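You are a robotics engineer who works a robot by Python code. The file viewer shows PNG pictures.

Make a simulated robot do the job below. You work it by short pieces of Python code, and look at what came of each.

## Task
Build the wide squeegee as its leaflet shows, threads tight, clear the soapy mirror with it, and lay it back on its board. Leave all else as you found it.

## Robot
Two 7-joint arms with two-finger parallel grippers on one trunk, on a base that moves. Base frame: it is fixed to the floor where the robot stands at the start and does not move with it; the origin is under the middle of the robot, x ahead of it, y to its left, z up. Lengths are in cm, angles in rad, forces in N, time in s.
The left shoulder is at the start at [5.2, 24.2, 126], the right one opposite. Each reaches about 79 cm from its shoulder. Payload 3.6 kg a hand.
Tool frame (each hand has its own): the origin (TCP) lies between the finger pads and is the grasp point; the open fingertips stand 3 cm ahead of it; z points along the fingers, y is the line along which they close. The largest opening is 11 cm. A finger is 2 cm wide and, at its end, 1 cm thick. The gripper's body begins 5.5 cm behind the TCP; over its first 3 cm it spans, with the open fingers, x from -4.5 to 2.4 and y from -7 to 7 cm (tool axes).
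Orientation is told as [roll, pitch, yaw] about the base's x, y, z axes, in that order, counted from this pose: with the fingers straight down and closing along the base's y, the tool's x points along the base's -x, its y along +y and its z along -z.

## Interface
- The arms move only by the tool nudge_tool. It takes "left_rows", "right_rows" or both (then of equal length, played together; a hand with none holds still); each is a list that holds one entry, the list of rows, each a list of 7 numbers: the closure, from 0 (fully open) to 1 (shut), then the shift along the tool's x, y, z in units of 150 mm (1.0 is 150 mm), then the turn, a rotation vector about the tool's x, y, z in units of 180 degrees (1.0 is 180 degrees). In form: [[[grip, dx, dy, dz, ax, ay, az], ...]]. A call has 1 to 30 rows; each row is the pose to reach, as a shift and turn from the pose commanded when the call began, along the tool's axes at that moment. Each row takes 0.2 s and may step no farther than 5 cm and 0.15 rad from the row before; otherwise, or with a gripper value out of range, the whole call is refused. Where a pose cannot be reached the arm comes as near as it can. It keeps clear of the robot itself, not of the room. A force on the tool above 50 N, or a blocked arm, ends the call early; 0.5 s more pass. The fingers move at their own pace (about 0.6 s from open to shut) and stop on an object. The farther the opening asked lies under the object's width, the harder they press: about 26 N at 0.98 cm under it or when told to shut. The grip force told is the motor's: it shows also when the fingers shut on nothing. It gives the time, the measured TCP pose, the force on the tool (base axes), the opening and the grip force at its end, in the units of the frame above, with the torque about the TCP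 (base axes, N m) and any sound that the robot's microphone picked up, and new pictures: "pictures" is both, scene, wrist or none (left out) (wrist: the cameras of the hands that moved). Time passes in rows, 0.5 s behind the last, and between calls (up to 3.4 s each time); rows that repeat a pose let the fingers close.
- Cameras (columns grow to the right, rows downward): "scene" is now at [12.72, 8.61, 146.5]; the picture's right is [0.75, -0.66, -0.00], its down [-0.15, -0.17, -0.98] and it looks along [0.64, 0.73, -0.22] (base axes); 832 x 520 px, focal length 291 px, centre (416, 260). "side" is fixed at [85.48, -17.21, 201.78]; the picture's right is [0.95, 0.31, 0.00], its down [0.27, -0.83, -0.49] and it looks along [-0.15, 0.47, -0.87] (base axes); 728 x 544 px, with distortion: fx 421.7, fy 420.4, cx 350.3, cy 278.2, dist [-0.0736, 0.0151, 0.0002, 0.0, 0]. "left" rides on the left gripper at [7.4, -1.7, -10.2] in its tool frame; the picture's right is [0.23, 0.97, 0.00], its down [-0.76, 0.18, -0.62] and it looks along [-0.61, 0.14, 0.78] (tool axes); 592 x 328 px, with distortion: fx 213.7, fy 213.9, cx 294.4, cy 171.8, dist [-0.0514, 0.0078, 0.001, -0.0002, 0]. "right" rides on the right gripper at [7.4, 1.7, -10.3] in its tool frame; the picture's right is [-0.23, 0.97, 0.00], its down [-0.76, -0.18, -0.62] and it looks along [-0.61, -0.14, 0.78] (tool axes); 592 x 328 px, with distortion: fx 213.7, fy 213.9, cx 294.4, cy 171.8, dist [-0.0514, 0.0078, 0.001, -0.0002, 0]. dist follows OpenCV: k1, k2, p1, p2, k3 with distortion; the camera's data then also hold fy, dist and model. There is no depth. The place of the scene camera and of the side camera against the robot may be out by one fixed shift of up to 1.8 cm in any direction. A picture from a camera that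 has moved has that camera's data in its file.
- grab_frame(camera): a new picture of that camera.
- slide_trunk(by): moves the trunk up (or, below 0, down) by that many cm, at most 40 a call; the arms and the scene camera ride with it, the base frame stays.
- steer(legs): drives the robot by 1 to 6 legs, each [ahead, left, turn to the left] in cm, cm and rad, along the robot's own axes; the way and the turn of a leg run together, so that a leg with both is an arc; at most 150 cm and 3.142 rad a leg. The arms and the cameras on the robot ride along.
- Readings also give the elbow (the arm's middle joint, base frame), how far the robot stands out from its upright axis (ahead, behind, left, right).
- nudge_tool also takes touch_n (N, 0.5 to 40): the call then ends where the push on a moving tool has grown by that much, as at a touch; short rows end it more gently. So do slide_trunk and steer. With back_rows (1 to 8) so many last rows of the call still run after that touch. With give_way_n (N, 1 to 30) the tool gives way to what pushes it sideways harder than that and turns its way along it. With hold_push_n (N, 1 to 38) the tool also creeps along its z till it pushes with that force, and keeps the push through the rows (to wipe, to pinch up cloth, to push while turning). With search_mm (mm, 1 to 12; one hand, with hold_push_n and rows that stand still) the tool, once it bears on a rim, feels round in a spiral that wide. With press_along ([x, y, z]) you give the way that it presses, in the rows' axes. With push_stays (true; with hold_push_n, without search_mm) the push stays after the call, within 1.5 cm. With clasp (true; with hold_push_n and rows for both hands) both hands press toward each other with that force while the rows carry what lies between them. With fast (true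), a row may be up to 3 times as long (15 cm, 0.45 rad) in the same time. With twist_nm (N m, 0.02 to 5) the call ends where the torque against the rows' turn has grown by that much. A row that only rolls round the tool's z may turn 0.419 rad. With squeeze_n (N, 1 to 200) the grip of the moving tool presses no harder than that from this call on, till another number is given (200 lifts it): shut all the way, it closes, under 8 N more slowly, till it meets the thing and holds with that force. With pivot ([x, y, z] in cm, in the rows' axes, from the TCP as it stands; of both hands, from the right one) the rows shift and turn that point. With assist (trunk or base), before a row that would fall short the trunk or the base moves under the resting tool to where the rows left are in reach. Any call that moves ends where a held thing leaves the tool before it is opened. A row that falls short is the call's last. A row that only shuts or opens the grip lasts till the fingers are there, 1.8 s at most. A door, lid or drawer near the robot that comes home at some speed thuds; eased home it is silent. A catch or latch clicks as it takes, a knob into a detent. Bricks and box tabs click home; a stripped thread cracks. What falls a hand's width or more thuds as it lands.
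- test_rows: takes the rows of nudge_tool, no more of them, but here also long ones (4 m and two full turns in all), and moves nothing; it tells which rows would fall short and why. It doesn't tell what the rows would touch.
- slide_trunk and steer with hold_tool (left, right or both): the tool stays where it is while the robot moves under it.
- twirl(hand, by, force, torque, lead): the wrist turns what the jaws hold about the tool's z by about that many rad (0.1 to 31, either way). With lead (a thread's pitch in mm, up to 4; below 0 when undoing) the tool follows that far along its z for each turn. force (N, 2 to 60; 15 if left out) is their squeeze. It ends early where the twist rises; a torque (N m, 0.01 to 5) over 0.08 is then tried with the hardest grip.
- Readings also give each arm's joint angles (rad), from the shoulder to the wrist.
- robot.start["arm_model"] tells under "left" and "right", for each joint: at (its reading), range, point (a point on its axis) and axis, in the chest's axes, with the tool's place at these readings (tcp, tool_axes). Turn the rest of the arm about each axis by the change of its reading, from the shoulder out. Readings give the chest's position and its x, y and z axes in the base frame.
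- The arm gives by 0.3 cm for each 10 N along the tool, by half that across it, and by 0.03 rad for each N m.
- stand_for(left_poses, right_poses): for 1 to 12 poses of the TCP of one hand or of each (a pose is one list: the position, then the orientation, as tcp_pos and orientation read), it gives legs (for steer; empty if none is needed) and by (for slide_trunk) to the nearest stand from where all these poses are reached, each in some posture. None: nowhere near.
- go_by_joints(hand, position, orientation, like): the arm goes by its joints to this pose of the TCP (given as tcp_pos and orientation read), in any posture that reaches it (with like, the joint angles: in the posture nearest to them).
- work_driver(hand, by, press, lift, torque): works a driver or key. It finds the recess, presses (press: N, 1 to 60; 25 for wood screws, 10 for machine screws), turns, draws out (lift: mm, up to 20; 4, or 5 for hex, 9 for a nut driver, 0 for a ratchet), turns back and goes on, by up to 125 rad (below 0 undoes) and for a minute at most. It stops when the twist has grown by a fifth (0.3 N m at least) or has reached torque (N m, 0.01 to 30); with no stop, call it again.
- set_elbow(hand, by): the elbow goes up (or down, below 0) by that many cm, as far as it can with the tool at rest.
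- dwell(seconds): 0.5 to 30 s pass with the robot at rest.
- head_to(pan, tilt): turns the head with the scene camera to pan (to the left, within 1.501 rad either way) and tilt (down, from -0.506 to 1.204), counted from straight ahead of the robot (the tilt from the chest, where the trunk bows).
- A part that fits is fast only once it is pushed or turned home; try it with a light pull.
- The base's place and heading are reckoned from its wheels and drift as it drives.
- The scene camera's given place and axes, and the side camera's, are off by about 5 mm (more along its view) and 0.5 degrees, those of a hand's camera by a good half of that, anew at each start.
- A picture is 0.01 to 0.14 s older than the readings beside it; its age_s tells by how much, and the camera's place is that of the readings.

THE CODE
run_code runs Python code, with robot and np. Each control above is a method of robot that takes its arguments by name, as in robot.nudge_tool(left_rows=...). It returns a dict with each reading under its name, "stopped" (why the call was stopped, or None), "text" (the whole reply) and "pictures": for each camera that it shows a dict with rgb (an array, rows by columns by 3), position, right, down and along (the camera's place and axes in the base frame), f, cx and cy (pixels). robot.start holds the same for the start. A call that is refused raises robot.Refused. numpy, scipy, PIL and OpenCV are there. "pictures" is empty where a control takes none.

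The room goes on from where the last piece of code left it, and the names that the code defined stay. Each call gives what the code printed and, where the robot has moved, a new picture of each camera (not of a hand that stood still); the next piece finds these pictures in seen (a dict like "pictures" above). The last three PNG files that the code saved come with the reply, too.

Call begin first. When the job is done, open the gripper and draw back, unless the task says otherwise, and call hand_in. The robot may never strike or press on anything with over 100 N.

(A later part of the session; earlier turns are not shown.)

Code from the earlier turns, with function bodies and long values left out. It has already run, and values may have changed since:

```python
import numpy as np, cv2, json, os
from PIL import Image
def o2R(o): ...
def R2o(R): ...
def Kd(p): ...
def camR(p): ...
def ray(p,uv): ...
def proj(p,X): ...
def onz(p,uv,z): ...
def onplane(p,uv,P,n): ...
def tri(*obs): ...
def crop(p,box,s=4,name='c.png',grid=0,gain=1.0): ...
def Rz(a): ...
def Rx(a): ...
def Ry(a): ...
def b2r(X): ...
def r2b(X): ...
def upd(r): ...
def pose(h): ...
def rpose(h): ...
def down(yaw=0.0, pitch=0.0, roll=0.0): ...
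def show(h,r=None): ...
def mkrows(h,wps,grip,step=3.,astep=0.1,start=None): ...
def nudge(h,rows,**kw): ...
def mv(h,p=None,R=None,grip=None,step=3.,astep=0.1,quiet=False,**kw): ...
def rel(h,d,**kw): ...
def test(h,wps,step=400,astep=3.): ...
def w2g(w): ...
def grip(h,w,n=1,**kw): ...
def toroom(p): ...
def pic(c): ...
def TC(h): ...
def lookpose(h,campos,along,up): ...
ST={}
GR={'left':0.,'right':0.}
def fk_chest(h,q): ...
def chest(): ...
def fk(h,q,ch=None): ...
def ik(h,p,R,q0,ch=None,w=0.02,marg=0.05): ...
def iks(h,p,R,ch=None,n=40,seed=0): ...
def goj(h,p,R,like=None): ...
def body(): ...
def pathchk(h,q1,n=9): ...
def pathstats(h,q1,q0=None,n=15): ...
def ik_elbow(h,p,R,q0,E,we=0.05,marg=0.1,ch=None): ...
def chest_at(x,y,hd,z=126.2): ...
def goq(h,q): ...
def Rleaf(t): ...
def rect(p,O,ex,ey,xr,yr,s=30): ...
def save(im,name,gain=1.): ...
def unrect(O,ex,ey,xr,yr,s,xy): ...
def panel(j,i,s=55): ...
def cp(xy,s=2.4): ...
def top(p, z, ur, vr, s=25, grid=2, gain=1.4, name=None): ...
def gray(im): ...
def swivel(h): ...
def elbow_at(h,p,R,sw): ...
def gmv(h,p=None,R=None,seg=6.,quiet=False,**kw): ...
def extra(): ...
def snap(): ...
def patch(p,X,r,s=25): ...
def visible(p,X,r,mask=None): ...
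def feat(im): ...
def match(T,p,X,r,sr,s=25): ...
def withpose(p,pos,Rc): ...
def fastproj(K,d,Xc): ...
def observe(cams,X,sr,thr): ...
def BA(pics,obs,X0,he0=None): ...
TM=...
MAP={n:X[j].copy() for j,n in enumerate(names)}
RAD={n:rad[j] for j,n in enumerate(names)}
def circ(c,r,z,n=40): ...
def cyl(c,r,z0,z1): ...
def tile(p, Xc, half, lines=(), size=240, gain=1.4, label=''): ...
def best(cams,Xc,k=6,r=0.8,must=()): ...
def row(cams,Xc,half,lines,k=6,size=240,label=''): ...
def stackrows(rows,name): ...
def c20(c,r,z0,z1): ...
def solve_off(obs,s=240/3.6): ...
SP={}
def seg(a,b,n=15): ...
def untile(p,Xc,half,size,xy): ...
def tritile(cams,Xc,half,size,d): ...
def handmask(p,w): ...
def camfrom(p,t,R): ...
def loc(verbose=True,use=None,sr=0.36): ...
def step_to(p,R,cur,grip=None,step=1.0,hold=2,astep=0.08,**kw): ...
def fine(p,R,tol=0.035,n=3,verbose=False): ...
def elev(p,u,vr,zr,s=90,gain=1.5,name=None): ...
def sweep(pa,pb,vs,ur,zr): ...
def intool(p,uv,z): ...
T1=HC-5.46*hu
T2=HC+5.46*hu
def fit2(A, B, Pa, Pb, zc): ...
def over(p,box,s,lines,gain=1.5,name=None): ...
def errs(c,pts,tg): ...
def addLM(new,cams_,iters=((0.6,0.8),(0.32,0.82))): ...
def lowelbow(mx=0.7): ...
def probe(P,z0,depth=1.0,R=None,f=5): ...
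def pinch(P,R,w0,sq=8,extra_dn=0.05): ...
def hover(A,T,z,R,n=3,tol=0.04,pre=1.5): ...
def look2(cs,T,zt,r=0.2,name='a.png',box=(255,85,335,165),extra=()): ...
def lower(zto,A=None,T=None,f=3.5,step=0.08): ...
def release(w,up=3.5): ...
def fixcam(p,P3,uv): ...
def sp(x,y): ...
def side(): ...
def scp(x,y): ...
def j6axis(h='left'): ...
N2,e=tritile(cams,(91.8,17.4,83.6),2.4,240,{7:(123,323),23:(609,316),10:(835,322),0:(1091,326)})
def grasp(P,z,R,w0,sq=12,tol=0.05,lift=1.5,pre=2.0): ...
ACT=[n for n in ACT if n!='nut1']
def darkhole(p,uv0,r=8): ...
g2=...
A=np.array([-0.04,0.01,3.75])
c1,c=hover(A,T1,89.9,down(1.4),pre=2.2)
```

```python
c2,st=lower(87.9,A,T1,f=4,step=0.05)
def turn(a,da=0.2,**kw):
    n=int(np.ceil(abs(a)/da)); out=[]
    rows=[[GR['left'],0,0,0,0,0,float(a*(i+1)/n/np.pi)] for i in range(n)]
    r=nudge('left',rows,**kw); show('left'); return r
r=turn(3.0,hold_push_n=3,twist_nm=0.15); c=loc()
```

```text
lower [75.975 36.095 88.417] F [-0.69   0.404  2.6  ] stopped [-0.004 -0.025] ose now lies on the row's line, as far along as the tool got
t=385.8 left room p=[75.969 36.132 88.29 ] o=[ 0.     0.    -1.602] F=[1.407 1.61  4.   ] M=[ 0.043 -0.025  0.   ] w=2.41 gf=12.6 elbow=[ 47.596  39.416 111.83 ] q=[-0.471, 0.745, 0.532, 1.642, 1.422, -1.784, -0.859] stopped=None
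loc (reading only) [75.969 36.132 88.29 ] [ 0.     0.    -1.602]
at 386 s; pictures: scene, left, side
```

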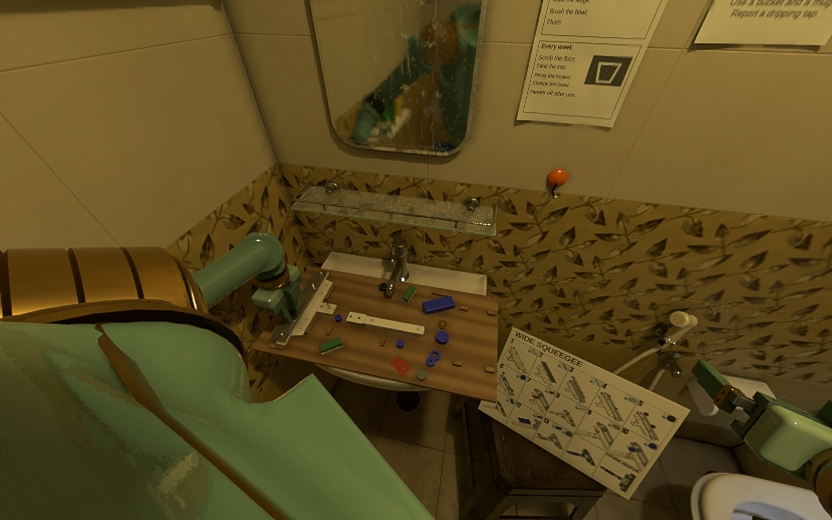

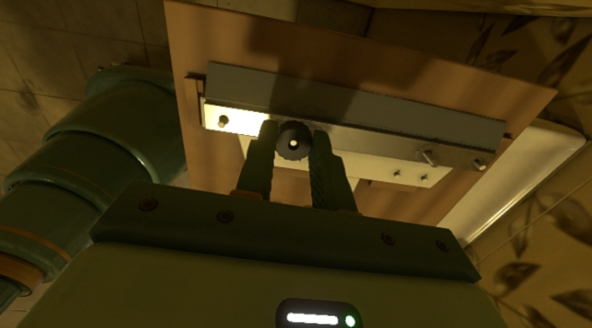

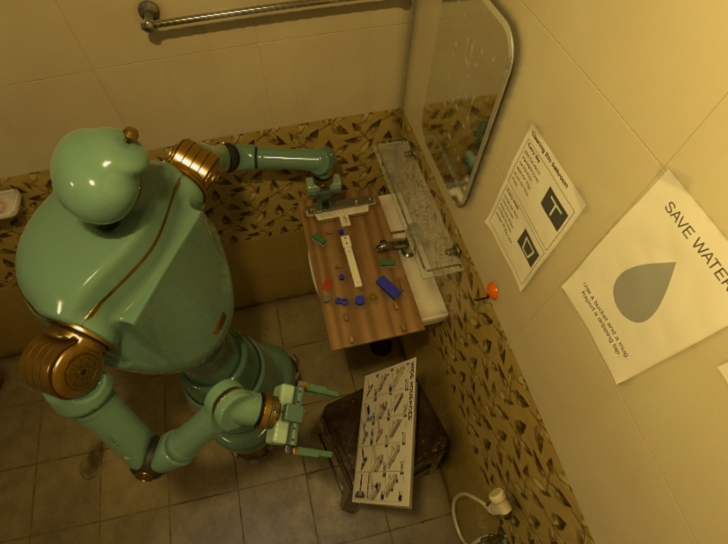

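```python
def stroke(T,wn,y0=1.4,a=3.0,tw=0.15,sq=14,push=2.5,zc=None):
    nudge('left',[[w2g(wn+0.9),0,0,0,0,0,0]]*2)
    p,R=rpose('left'); z=p[2] if zc is None else zc
    r=mv('left',(T[0],T[1],z),down(y0),quiet=True,astep=0.14)
    lowelbow(0.6)
    c=fine((T[0],T[1],z),down(y0),tol=0.07,n=2)
    nudge('left',[[1.0,0,0,0,0,0,0]],squeeze_n=sq)
    kw=dict(hold_push_n=push) if push else {}
    return turn(a,twist_nm=tw,**kw)
for i in range(5):
    r=stroke(T1,2.55)
    if r['stopped']: break
```

```text
fine [76.033 35.967 88.332] [-0.003 -0.009  1.398] err [-0.072  0.125 -0.052] [-0.009  0.004  0.002]
t=398.3 left room p=[75.93  36.027 88.2  ] o=[ 0.005  0.004 -1.6  ] F=[-0.092  0.634  2.1  ] M=[-0.024 -0.021  0.03 ] w=2.24 gf=12.7 elbow=[ 47.065  37.699 110.13 ] q=[-0.417, 0.681, 0.567, 1.637, 1.384, -1.857, -0.876] stopped=None
fine [76.05  36.043 88.071] [-0.008  0.     1.405] err [-0.09   0.05   0.049] [ 0.002  0.008 -0.005]
t=409.6 left room p=[75.989 36.167 88.11 ] o=[ 0.006 -0.001 -1.597] F=[-0.61   0.937  1.5  ] M=[ 0.014 -0.055  0.01 ] w=2.33 gf=11.6 elbow=[ 47.421  38.8   111.27 ] q=[-0.454, 0.721, 0.543, 1.635, 1.405, -1.794, -0.871] stopped=None
fine [75.922 36.146 88.047] [-0.001 -0.002  1.398] err [ 0.039 -0.054  0.023] [-0.002  0.001  0.002]
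t=421.8 left room p=[75.96  36.138 88.11 ] o=[ 0.004  0.002 -1.604] F=[-1.199  1.514  4.1  ] M=[ 0.031 -0.007  0.02 ] w=2.41 gf=12.2 elbow=[ 47.204  37.56  110.08 ] q=[-0.407, 0.67, 0.574, 1.625, 1.379, -1.864, -0.894] stopped=None
fine [75.901 36.057 88.115] [ 0.001 -0.004  1.394] err [ 0.059  0.035 -0.045] [-0.004 -0.     0.006]
t=433.5 left room p=[75.951 36.004 88.1  ] o=[-0.001  0.003 -1.608] F=[-0.36  -0.021  1.5  ] M=[-0.019 -0.012 -0.01 ] w=2.41 gf=12.3 elbow=[ 47.667  38.726 111.11 ] q=[-0.449, 0.721, 0.538, 1.634, 1.405, -1.808, -0.873] stopped=None
fine [75.988 36.228 88.027] [-0.002 -0.     1.399] err [-0.027 -0.135 -0.057] [0.    0.002 0.001]
t=445.4 left room p=[75.77  36.052 87.96 ] o=[-0.002 -0.001 -1.598] F=[-2.005 -1.839  2.4  ] M=[-0.065 -0.032  0.04 ] w=2.4 gf=12.5 elbow=[ 47.238  37.54  109.82 ] q=[-0.41, 0.672, 0.571, 1.627, 1.384, -1.862, -0.888] stopped=None
at 445 s; pictures: scene, left, side
```

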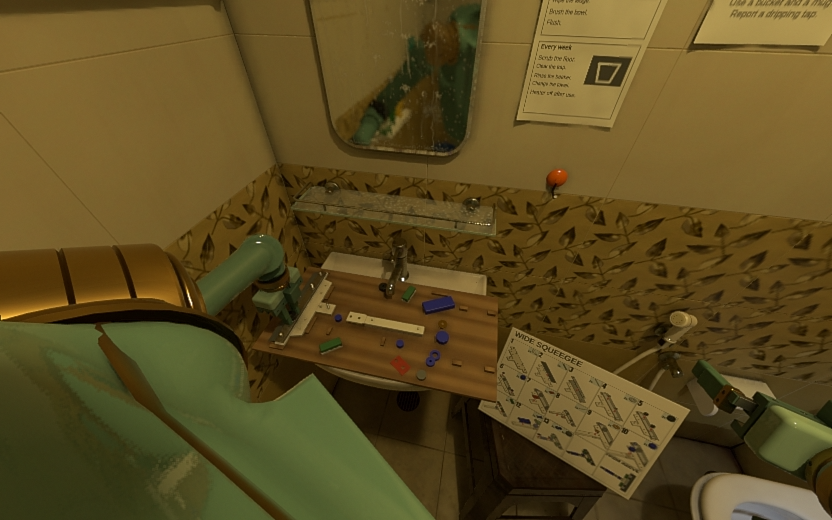

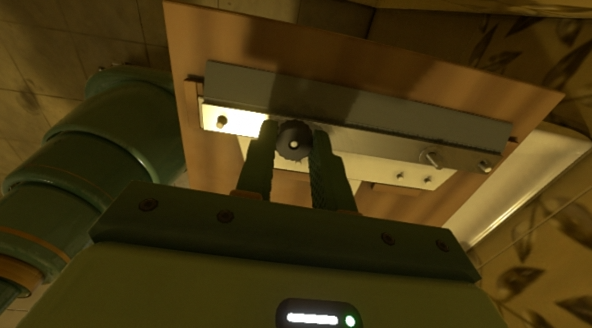

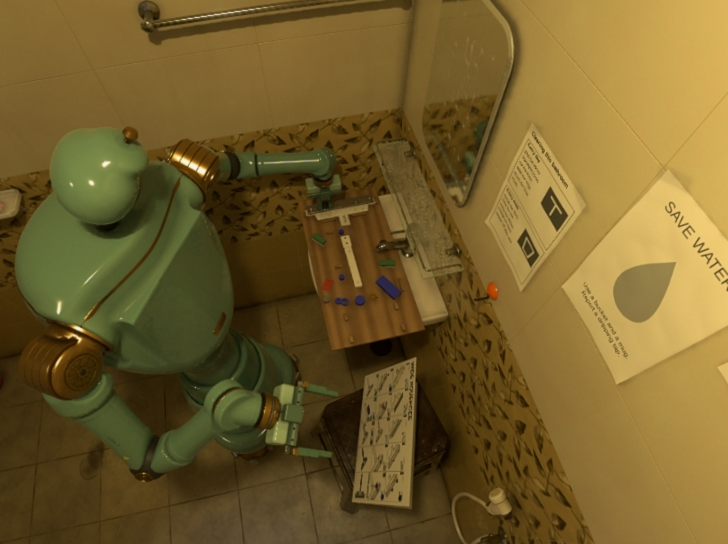

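```python
ca=loc(); 
for i in range(4):
    r=stroke(T1,2.55,zc=88.05)
    if r['stopped']: break
cb=loc()
Image.fromarray(np.hstack([crop(g,(265,110,325,170),8,None,grid=10,gain=2.2) for g in (c,ca,cb)])).save('a.png')
```

```text
loc [75.79  36.013 88.   ] [-0.002 -0.001 -1.598] corr [ 0.02 -0.04  0.04] n 2 med 0.28
fine [75.955 36.104 88.042] [-0.    -0.001  1.399] err [ 0.005 -0.011  0.008] [-0.001  0.     0.001]
t=456.1 left room p=[75.956 36.21  87.94 ] o=[ 0.005  0.003 -1.601] F=[-1.145 -0.372  2.2  ] M=[-0.025 -0.043 -0.01 ] w=2.27 gf=12.9 elbow=[ 47.35   38.343 110.86 ] q=[-0.449, 0.707, 0.553, 1.639, 1.398, -1.815, -0.874] stopped=None
fine [75.968 36.091 88.077] [ 0.001 -0.     1.394] err [-0.008  0.001 -0.027] [-0.    -0.001  0.006]
t=469.2 left room p=[75.771 36.19  87.93 ] o=[ 0.005  0.004 -1.599] F=[-1.49 -0.17  1.9 ] M=[0.014 0.004 0.09 ] w=2.36 gf=12.0 elbow=[ 47.348  39.388 112.33 ] q=[-0.487, 0.757, 0.513, 1.634, 1.412, -1.74, -0.864] stopped=None
fine [76.032 36.056 88.07 ] [-0.002 -0.003  1.399] err [-0.071  0.037 -0.02 ] [-0.002  0.003  0.001]
t=479.5 left room p=[75.845 36.159 88.   ] o=[-0.002 -0.004  1.075] F=[ 0.295 -0.288  1.4  ] M=[-0.001  0.058 -0.06 ] w=2.41 gf=12.1 elbow=[ 48.851  25.99  103.29 ] q=[-0.047, 0.312, 0.899, 1.63, 1.096, -2.264, 1.569] stopped=stopped in row 3 (left hand): the torque grew by the amount asked; the commanded pose is now the measured one
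   >> stopped in row 3 (left hand): the torque grew by the amount asked; the commanded pose is now the measured one
loc [75.905 36.051 88.063] [-0.002 -0.004  1.073] corr [ 0.06 -0.11  0.06] n 8 med 0.71
at 479 s; pictures: scene, left, side, a.png
```

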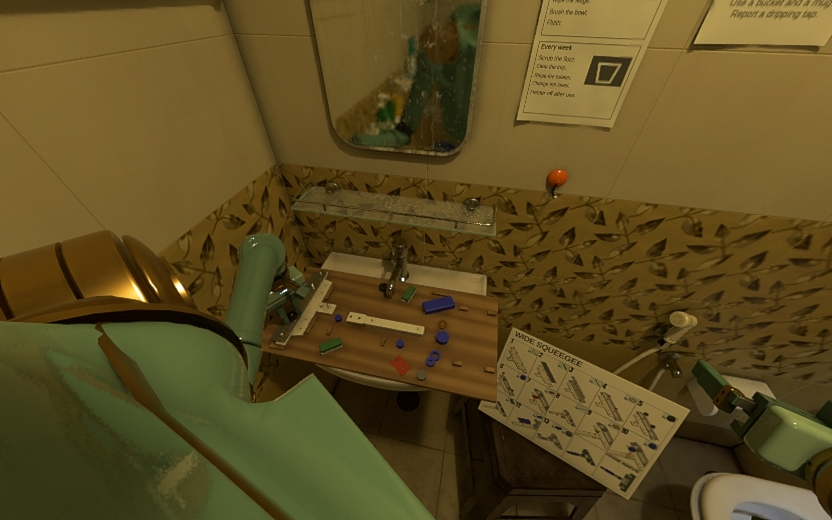

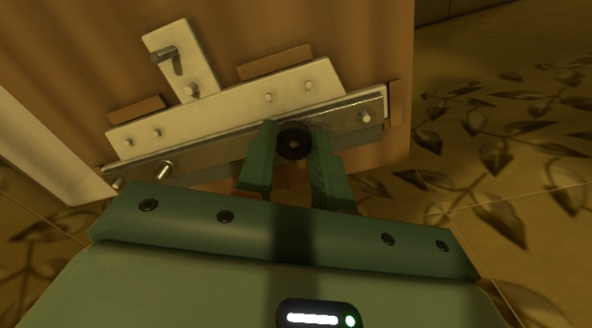

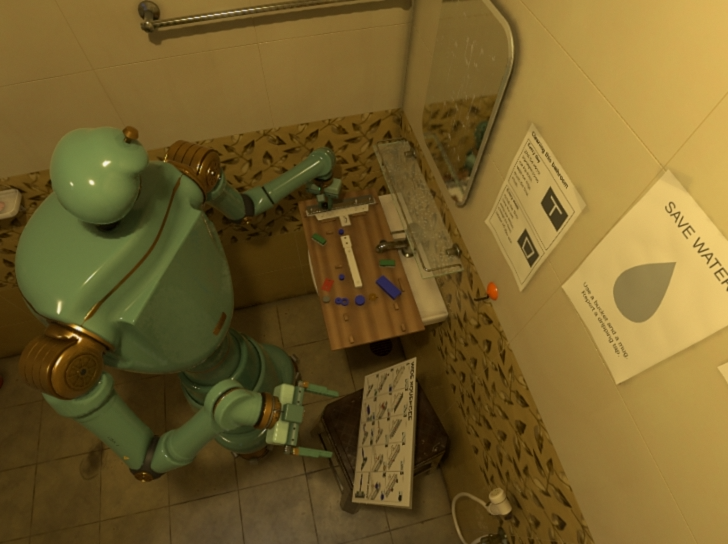

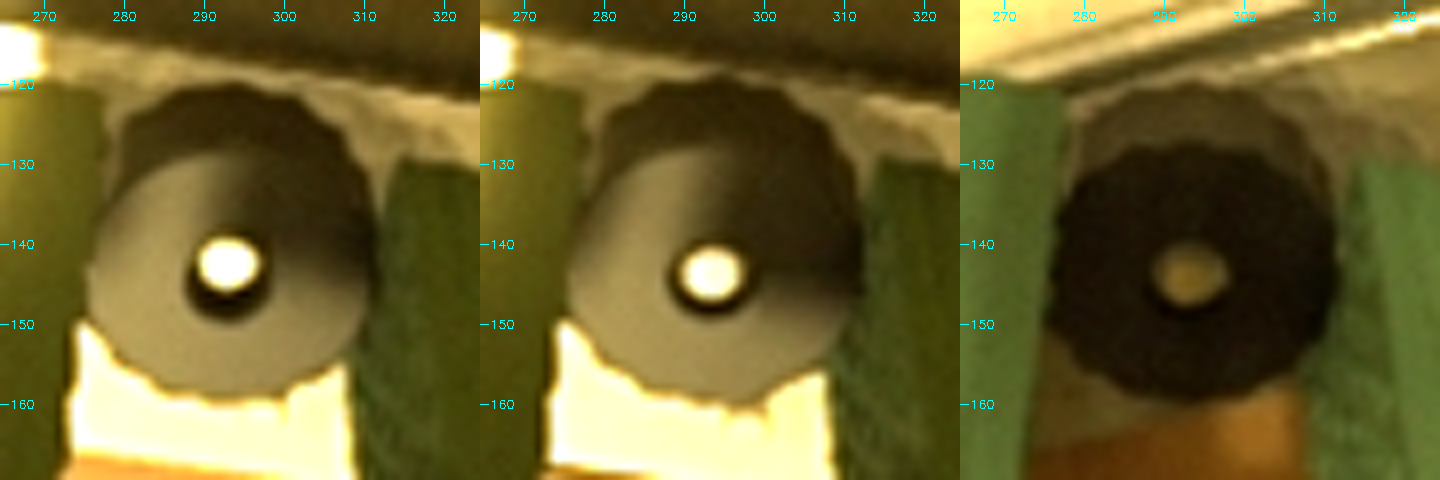

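```python
def tighten(tmax,da=0.05,n=14,sq=200):
    nudge('left',[[1.0,0,0,0,0,0,0]]*2,squeeze_n=sq); print('grip',ST['left_finger_force'],ST['left_gripper_width'])
    y0=R2o(rpose('left')[1])[2]
    for i in range(n):
        nudge('left',[[1.0,0,0,0,0,0,da/np.pi]]*5); M=b2r(ST['left_moment']); 
        print(round(y0-R2o(rpose('left')[1])[2],3),'M',M,'F',b2r(ST['left_force']),ST['left_gripper_width'],extra())
        if M[2]>tmax or ST['stopped'] or 'crack' in ST['text']: break
tighten(0.33,n=12)
```

```text
grip 24.9 2.33
0.042 M [ 0.004 -0.014  0.08 ] F [0.773 1.517 1.2  ] 2.33 
0.094 M [0.017 0.048 0.06 ] F [-0.518  0.303 -0.5  ] 2.33 
0.143 M [ 0.026 -0.015  0.06 ] F [ 0.39   0.467 -0.2  ] 2.33 
0.195 M [-0.017 -0.048  0.06 ] F [-0.063  1.08  -0.2  ] 2.33 
0.242 M [0.037 0.024 0.08 ] F [-0.387  0.922  0.3  ] 2.33 
0.295 M [-0.013  0.077  0.1  ] F [-1.36   0.449  0.5  ] 2.33 
0.343 M [-0.012  0.019  0.03 ] F [-0.271  1.318  1.   ] 2.33 
0.393 M [0.037 0.024 0.06 ] F [-0.467  0.39   0.2  ] 2.33 
0.444 M [-0.024 -0.021  0.1  ] F [-1.095 -0.286  1.5  ] 2.33 
0.493 M [ 0.007 -0.027  0.06 ] F [-1.354 -0.134  1.   ] 2.33 
0.542 M [0.019 0.012 0.08 ] F [-0.173  0.101  0.8  ] 2.33 
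0.592 M [-0.041 -0.011  0.07 ] F [0.03  0.446 1.4  ] 2.33
at 493 s; pictures: scene, left, side
```

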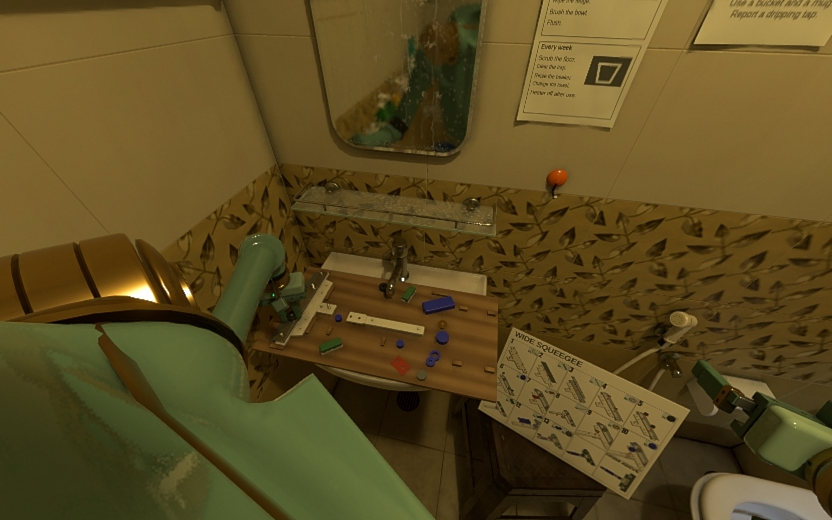

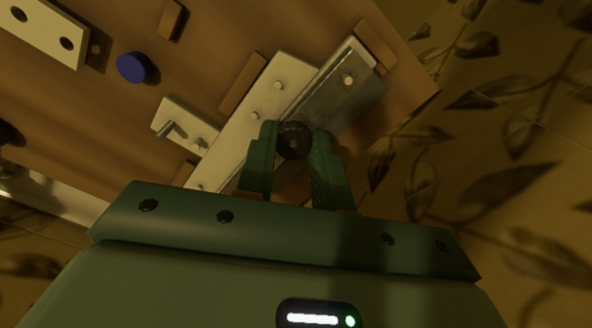

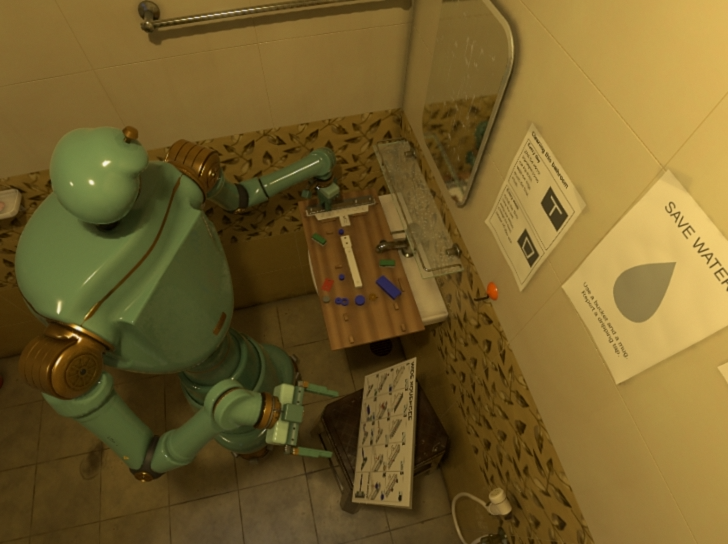

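```python
def tighten(tmax,da=0.05,n=14,sq=200,ymin=-1.9):
    if sq: nudge('left',[[1.0,0,0,0,0,0,0]]*2,squeeze_n=sq)
    y0=R2o(rpose('left')[1])[2]; k=max(1,int(np.ceil(da/0.1))); out=[]
    for i in range(n):
        nudge('left',[[1.0,0,0,0,0,0,da*(j+1)/k/np.pi] for j in range(k)]+[[1.0,0,0,0,0,0,da/np.pi]]*2,twist_nm=max(tmax,0.2)); M=b2r(ST['left_moment']); y=R2o(rpose('left')[1])[2]
        out.append((round(float(y0-y),2),float(M[2].round(2)),ST['left_gripper_width']))
        if extra(): print(extra())
        if M[2]>tmax or ST['stopped'] or y<ymin or b2r(ST['left_elbow'])[1]>41: break
    print(out); show('left')
tighten(0.3,da=0.2,n=12,sq=0)
```

```text
[(0.2, 0.11, 2.33), (0.4, 0.12, 2.33), (0.6, 0.1, 2.33), (0.8, 0.1, 2.33), (1.0, 0.14, 2.33), (1.2, 0.1, 2.35), (1.4, 0.09, 2.38), (1.6, 0.1, 2.35), (1.8, 0.13, 2.25), (2.0, 0.11, 2.24), (2.2, 0.19, 2.28), (2.4, 0.13, 2.28)]
t=508.5 left room p=[75.89  36.097 88.04 ] o=[ 0.003 -0.002 -1.915] F=[-0.288 -0.295  0.3  ] M=[-0.015 -0.026  0.13 ] w=2.28 gf=22.7 elbow=[ 47.037  36.8   109.82 ] q=[-0.393, 0.654, 0.586, 1.625, 1.374, -1.883, -1.21] stopped=None
at 509 s; pictures: scene, left, side
```

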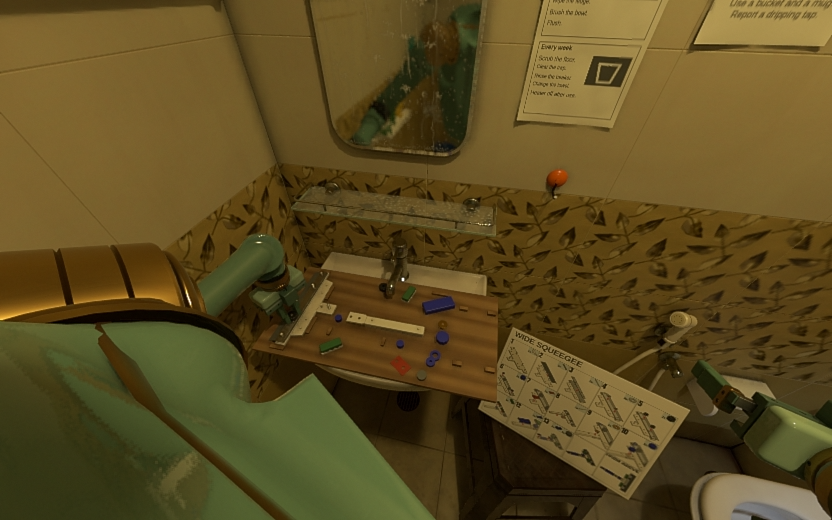

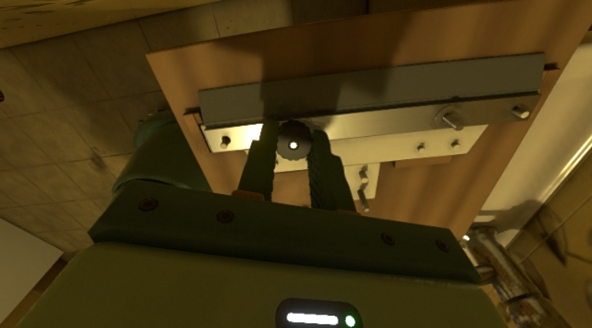

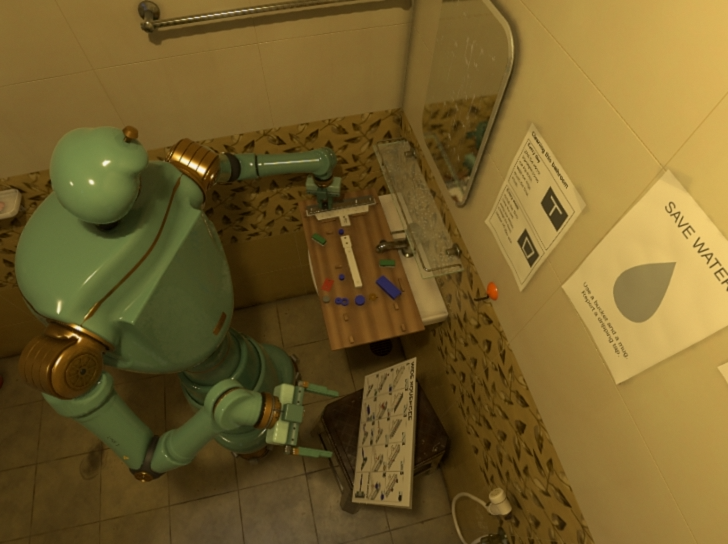

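```python
def avgpic(n=4):
    return np.mean([robot.grab_frame(camera='left')['pictures']['left']['rgb'].astype(float) for i in range(n)],0)
ims=[avgpic()]
for i in range(5):
    nudge('left',[[1.0,0,0,0,0,0,0.05/np.pi]]*2,twist_nm=0.4); print(ST['left_moment'],ST['left_gripper_width'],ST['left_finger_force'],extra()); ims.append(avgpic())
cs=[crop(im,(270,115,318,165),10,None,gain=2.2) for im in ims]
stackrows([np.hstack(cs[:3]),np.hstack(cs[3:])],'a.png')
```

```text
[-0.01, 0.06, 0.25] 2.28 22.1 
[-0.04, 0.04, 0.13] 2.28 22.4 
[-0.08, 0.12, 0.35] 2.28 22.3 
[-0.01, 0.0, 0.42] 2.28 22.4 
[-0.05, 0.06, 0.34] 2.28 22.6
at 512 s; pictures: scene, left, side, a.png
```

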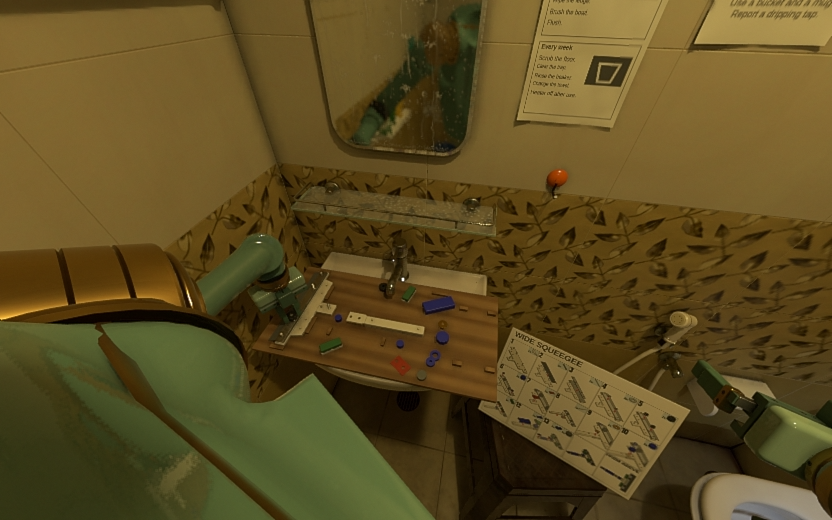

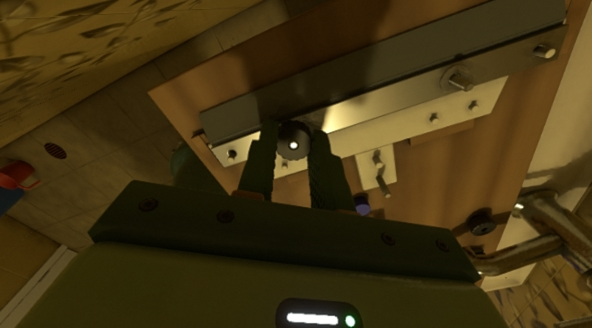

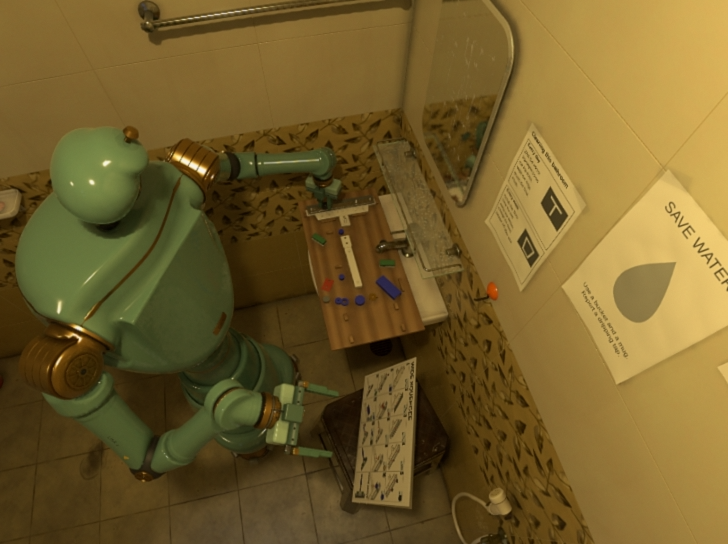

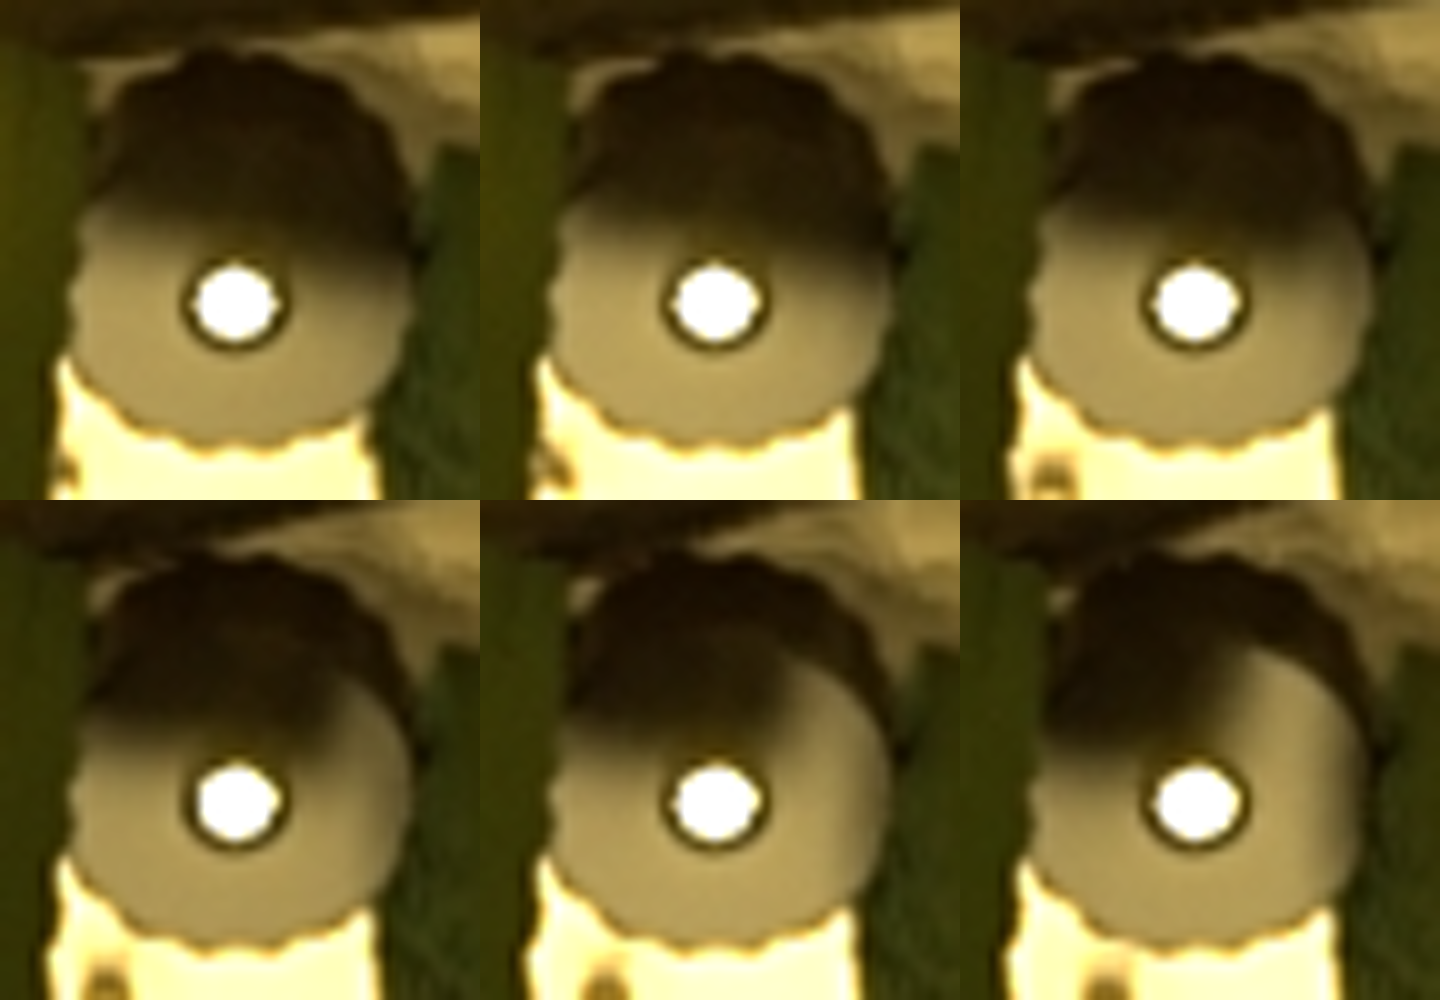

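```python
nudge('left',[[w2g(3.4),0,0,0,0,0,0]]*3); print(extra())
rel('left',(0,0,3.5),step=1,quiet=True)
gmv('left',(79,33,92),down(0.9),grip=0.); lowelbow()
STAT=['st2','st3','st4','bk1','cap2','h1','h2','hd1','hd2']
c=loc(use=STAT); c=loc()
def shift(c,ns):
    out={}
    for n in ns:
        if visible(c,MAP[n],RAD[n],handmask(c,c['w']))>4:
            uv,s=match(TM[n][0],c,MAP[n],RAD[n],0.5)
            if s>0.75: out[n]=(onz(c,uv,MAP[n][2])-MAP[n])[:2].round(2)
    return out
print(shift(c,ACT))
over(c,(150,20,450,200),4.5,[*c20(T2,0.3,84.3,85.8),*c20(T1,1.28,84.3,85.85),*c20(SP['T3'],0.3,83.45,85.75)],name='a.png');
```

```text
t=522.8 left room p=[78.885 33.079 91.98 ] o=[0.002 0.    0.895] F=[ 0.143 -0.547 -0.8  ] M=[-0.011  0.041  0.01 ] w=10.98 gf=0.1 elbow=[ 50.106  35.431 108.67 ] q=[-0.237, 0.648, 0.579, 1.682, 1.454, -2.155, 1.782] stopped=None
loc (reading only) [78.831 33.146 92.   ] [0.    0.002 0.893]
loc [78.935 33.143 91.971] [-0.     0.002  0.894] corr [ 0.1  -0.   -0.03] n 6 med 0.34
{'hc4': array([0.01, 0.05]), 'hc5': array([-0.01, -0.02]), 'hc6': array([-0.02, -0.01]), 'hc11': array([ 0.  , -0.02]), 'hc12': array([0.02, 0.03]), 'st2': array([-0.07,  0.03])}
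at 524 s; pictures: scene, left, side, a.png
```

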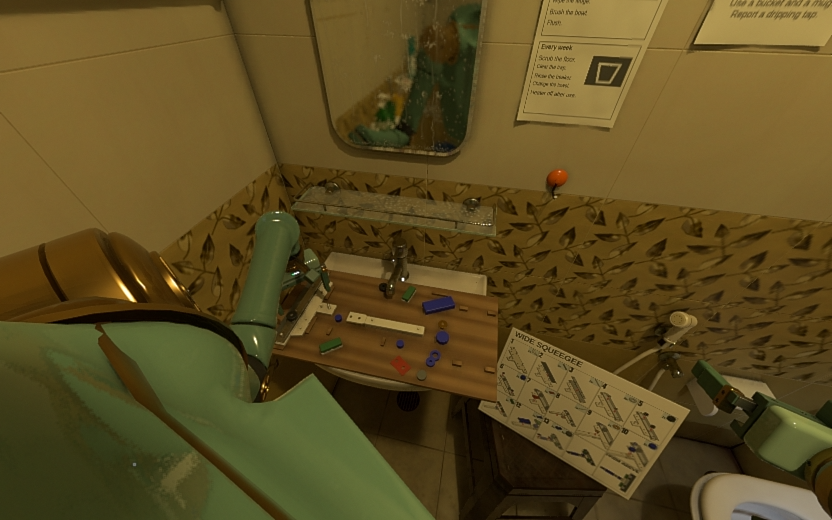

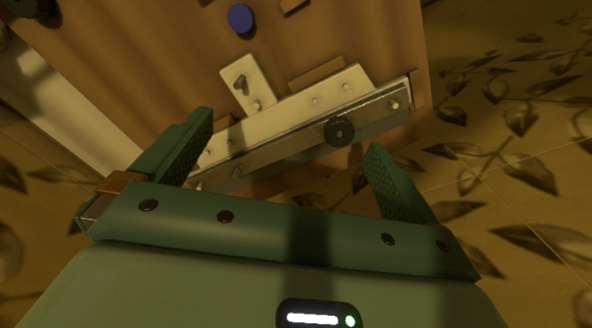

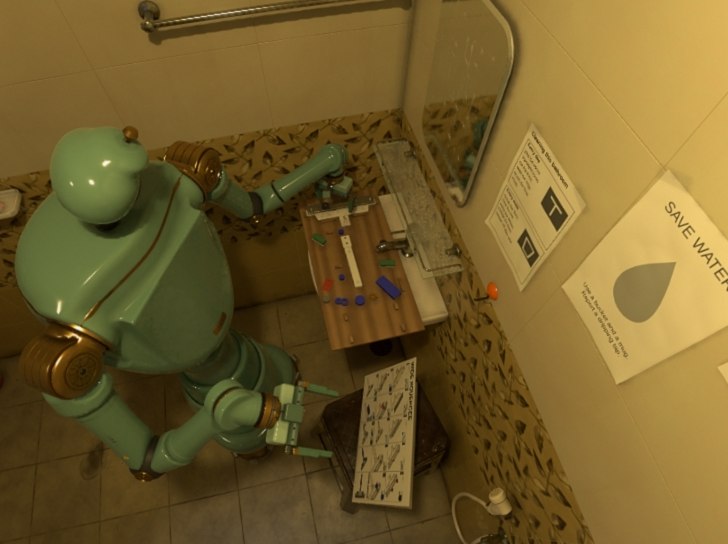

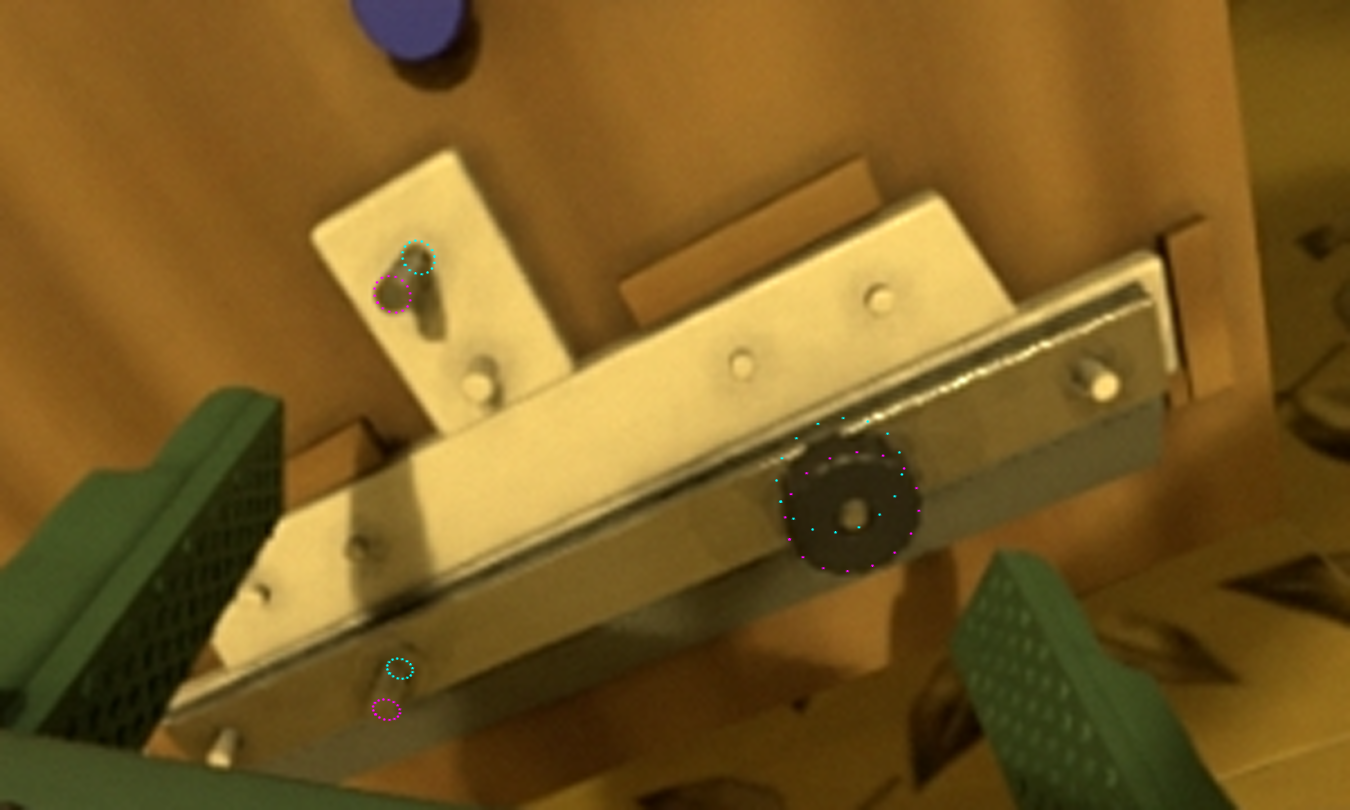

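```python
Rn=down(-1.134,-0.61); print(Rn)
Gp=np.array([N2[0],N2[1],83.95]); Pn=Gp-Rn@np.array([0,0,2.6]); Pre=Pn-5*Rn[:,2]; print(Pn,Pre,'wrist',Pn-19*Rn[:,2])
print(test('left',[((82,27,93),down(-1.134,-0.2)),(Pre,Rn),(Pn,Rn)]))
print(elbow_at('left',Pre,Rn,swivel('left')))
gmv('left',(82,27,93),down(-1.134,-0.2),grip=w2g(3.4),quiet=True); lowelbow(0.5)
gmv('left',Pre,Rn,step=2); c=loc()
def fingers(t,R,w):
    out=[]
    for s in(-1,1):
        P=np.array([[1,s*w/2,0],[1,s*w/2,3.15],[-1,s*w/2,3.15],[-1,s*(w/2+1),3.15],[1,s*(w/2+1),3.15],[1,s*w/2,3.15]]); P=t+P@R.T
        out.append(np.vstack([seg(P[i],P[i+1],7) for i in range(5)]))
    return out
over(c,(200,40,400,200),6,[np.vstack(fingers(Pn,Rn,3.4)),circ(N2,1.28,84.45)],gain=1.8,name='a.png');
```

```text
[[-0.347  0.906  0.242]
 [ 0.743  0.423 -0.519]
 [-0.573  0.    -0.82 ]]
[91.338 18.58  86.081] [90.126 21.175 90.179] wrist [ 86.733  28.442 101.654]
every row is in reach
[ 57.342  25.101 105.385]
t=531.0 left room p=[90.121 21.338 90.05 ] o=[ 0.    -0.602 -1.136] F=[-0.223  0.015 -0.8  ] M=[0.007 0.031 0.02 ] w=3.44 gf=0.0 elbow=[ 57.935  21.456 104.67 ] q=[0.305, 0.335, 0.805, 1.297, 1.299, -1.99, -0.749] stopped=None
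loc (reading only) [90.121 21.338 90.05 ] [ 0.    -0.602 -1.136]
at 531 s; pictures: scene, left, side, a.png
```

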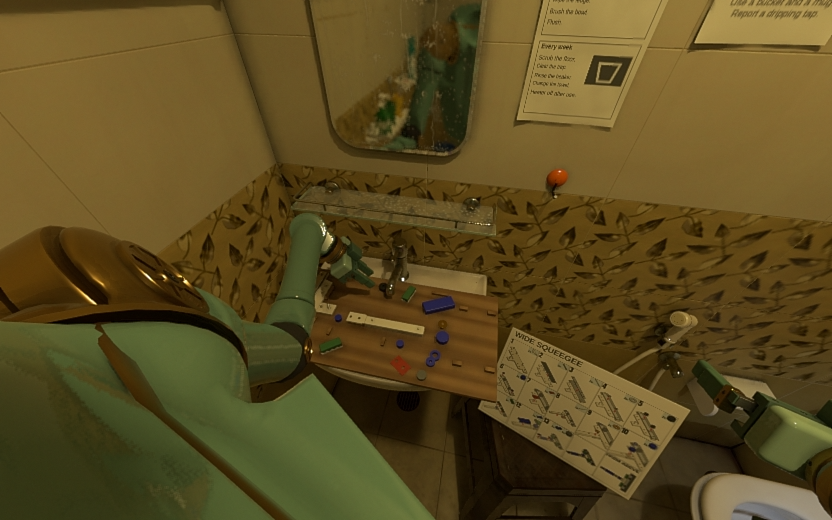

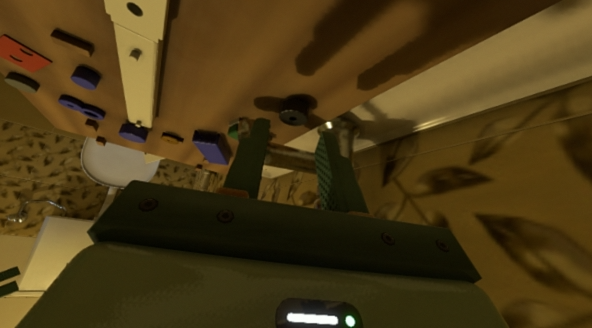

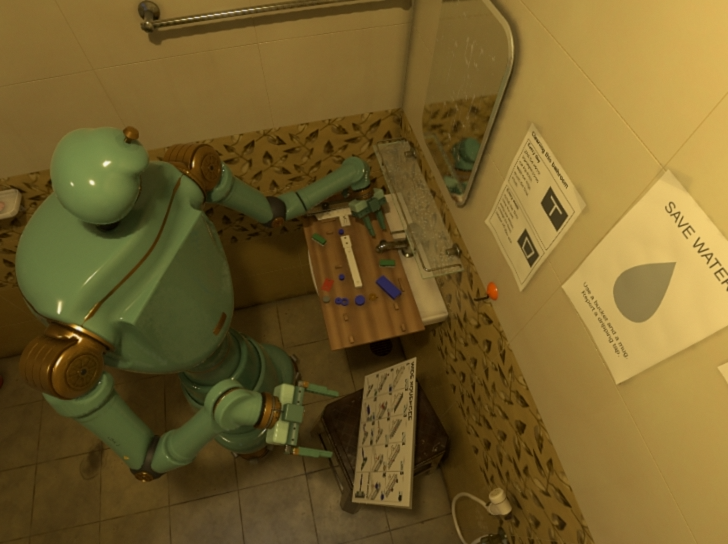

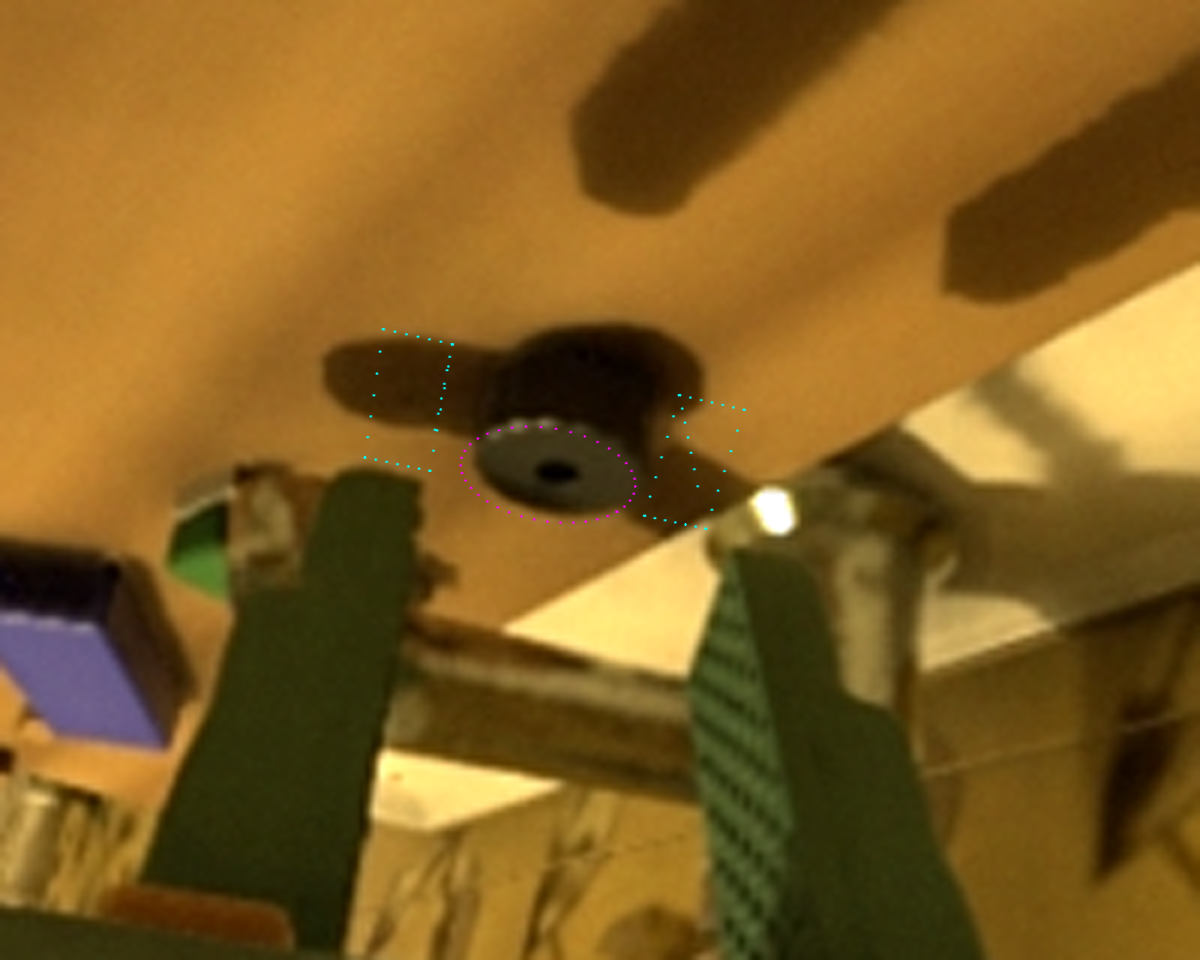

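```python
Pn2=Pn+0.08*Rn[:,1]
r=step_to(Pn2,Rn,c['tcp'],step=0.25,touch_n=4); show('left'); g0=loc()
if not r['stopped']:
    ACT=[n for n in ACT if n!='nut2']
    grip('left',0,squeeze_n=10); g1=loc()
    rel('left',(-0.2,0.4,0.5),step=0.2,quiet=True); rel('left',(-2.5,3.5,0.6),step=0.6); g2=loc()
    Image.fromarray(np.hstack([crop(g,(235,90,355,190),4,None,grid=10,gain=2.2) for g in (g0,g1,g2)])).save('a.png')
```

```text
t=535.5 left room p=[91.477 18.469 86.32 ] o=[ 0.001 -0.609 -1.133] F=[ 0.101  0.173 -0.1  ] M=[ 0.017 -0.01  -0.03 ] w=3.44 gf=0.1 elbow=[ 58.793  20.269 105.26 ] q=[0.354, 0.321, 0.747, 1.127, 1.178, -1.78, -0.895] stopped=None
loc (reading only) [91.477 18.469 86.32 ] [ 0.001 -0.609 -1.133]
t=536.5 left room p=[91.48  18.456 86.32 ] o=[-0.003 -0.618 -1.133] F=[-0.217 -0.568  1.3  ] M=[-0.01  -0.017  0.   ] w=2.35 gf=9.4 elbow=[ 59.084  20.469 105.29 ] q=[0.356, 0.323, 0.75, 1.122, 1.183, -1.778, -0.899] stopped=None
loc (reading only) [91.48  18.456 86.32 ] [-0.003 -0.618 -1.133]
t=539.7 left room p=[88.716 22.579 87.36 ] o=[-0.004 -0.618 -1.133] F=[ 0.396 -0.116 -0.6  ] M=[-0.01  -0.017  0.03 ] w=2.35 gf=10.3 elbow=[ 57.438  21.932 104.25 ] q=[0.271, 0.328, 0.843, 1.236, 1.283, -1.915, -0.864] stopped=None
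loc [88.624 22.566 87.369] [-0.005 -0.618 -1.131] corr [-0.09 -0.01  0.01] n 2 med 0.24
at 540 s; pictures: scene, left, side, a.png
```

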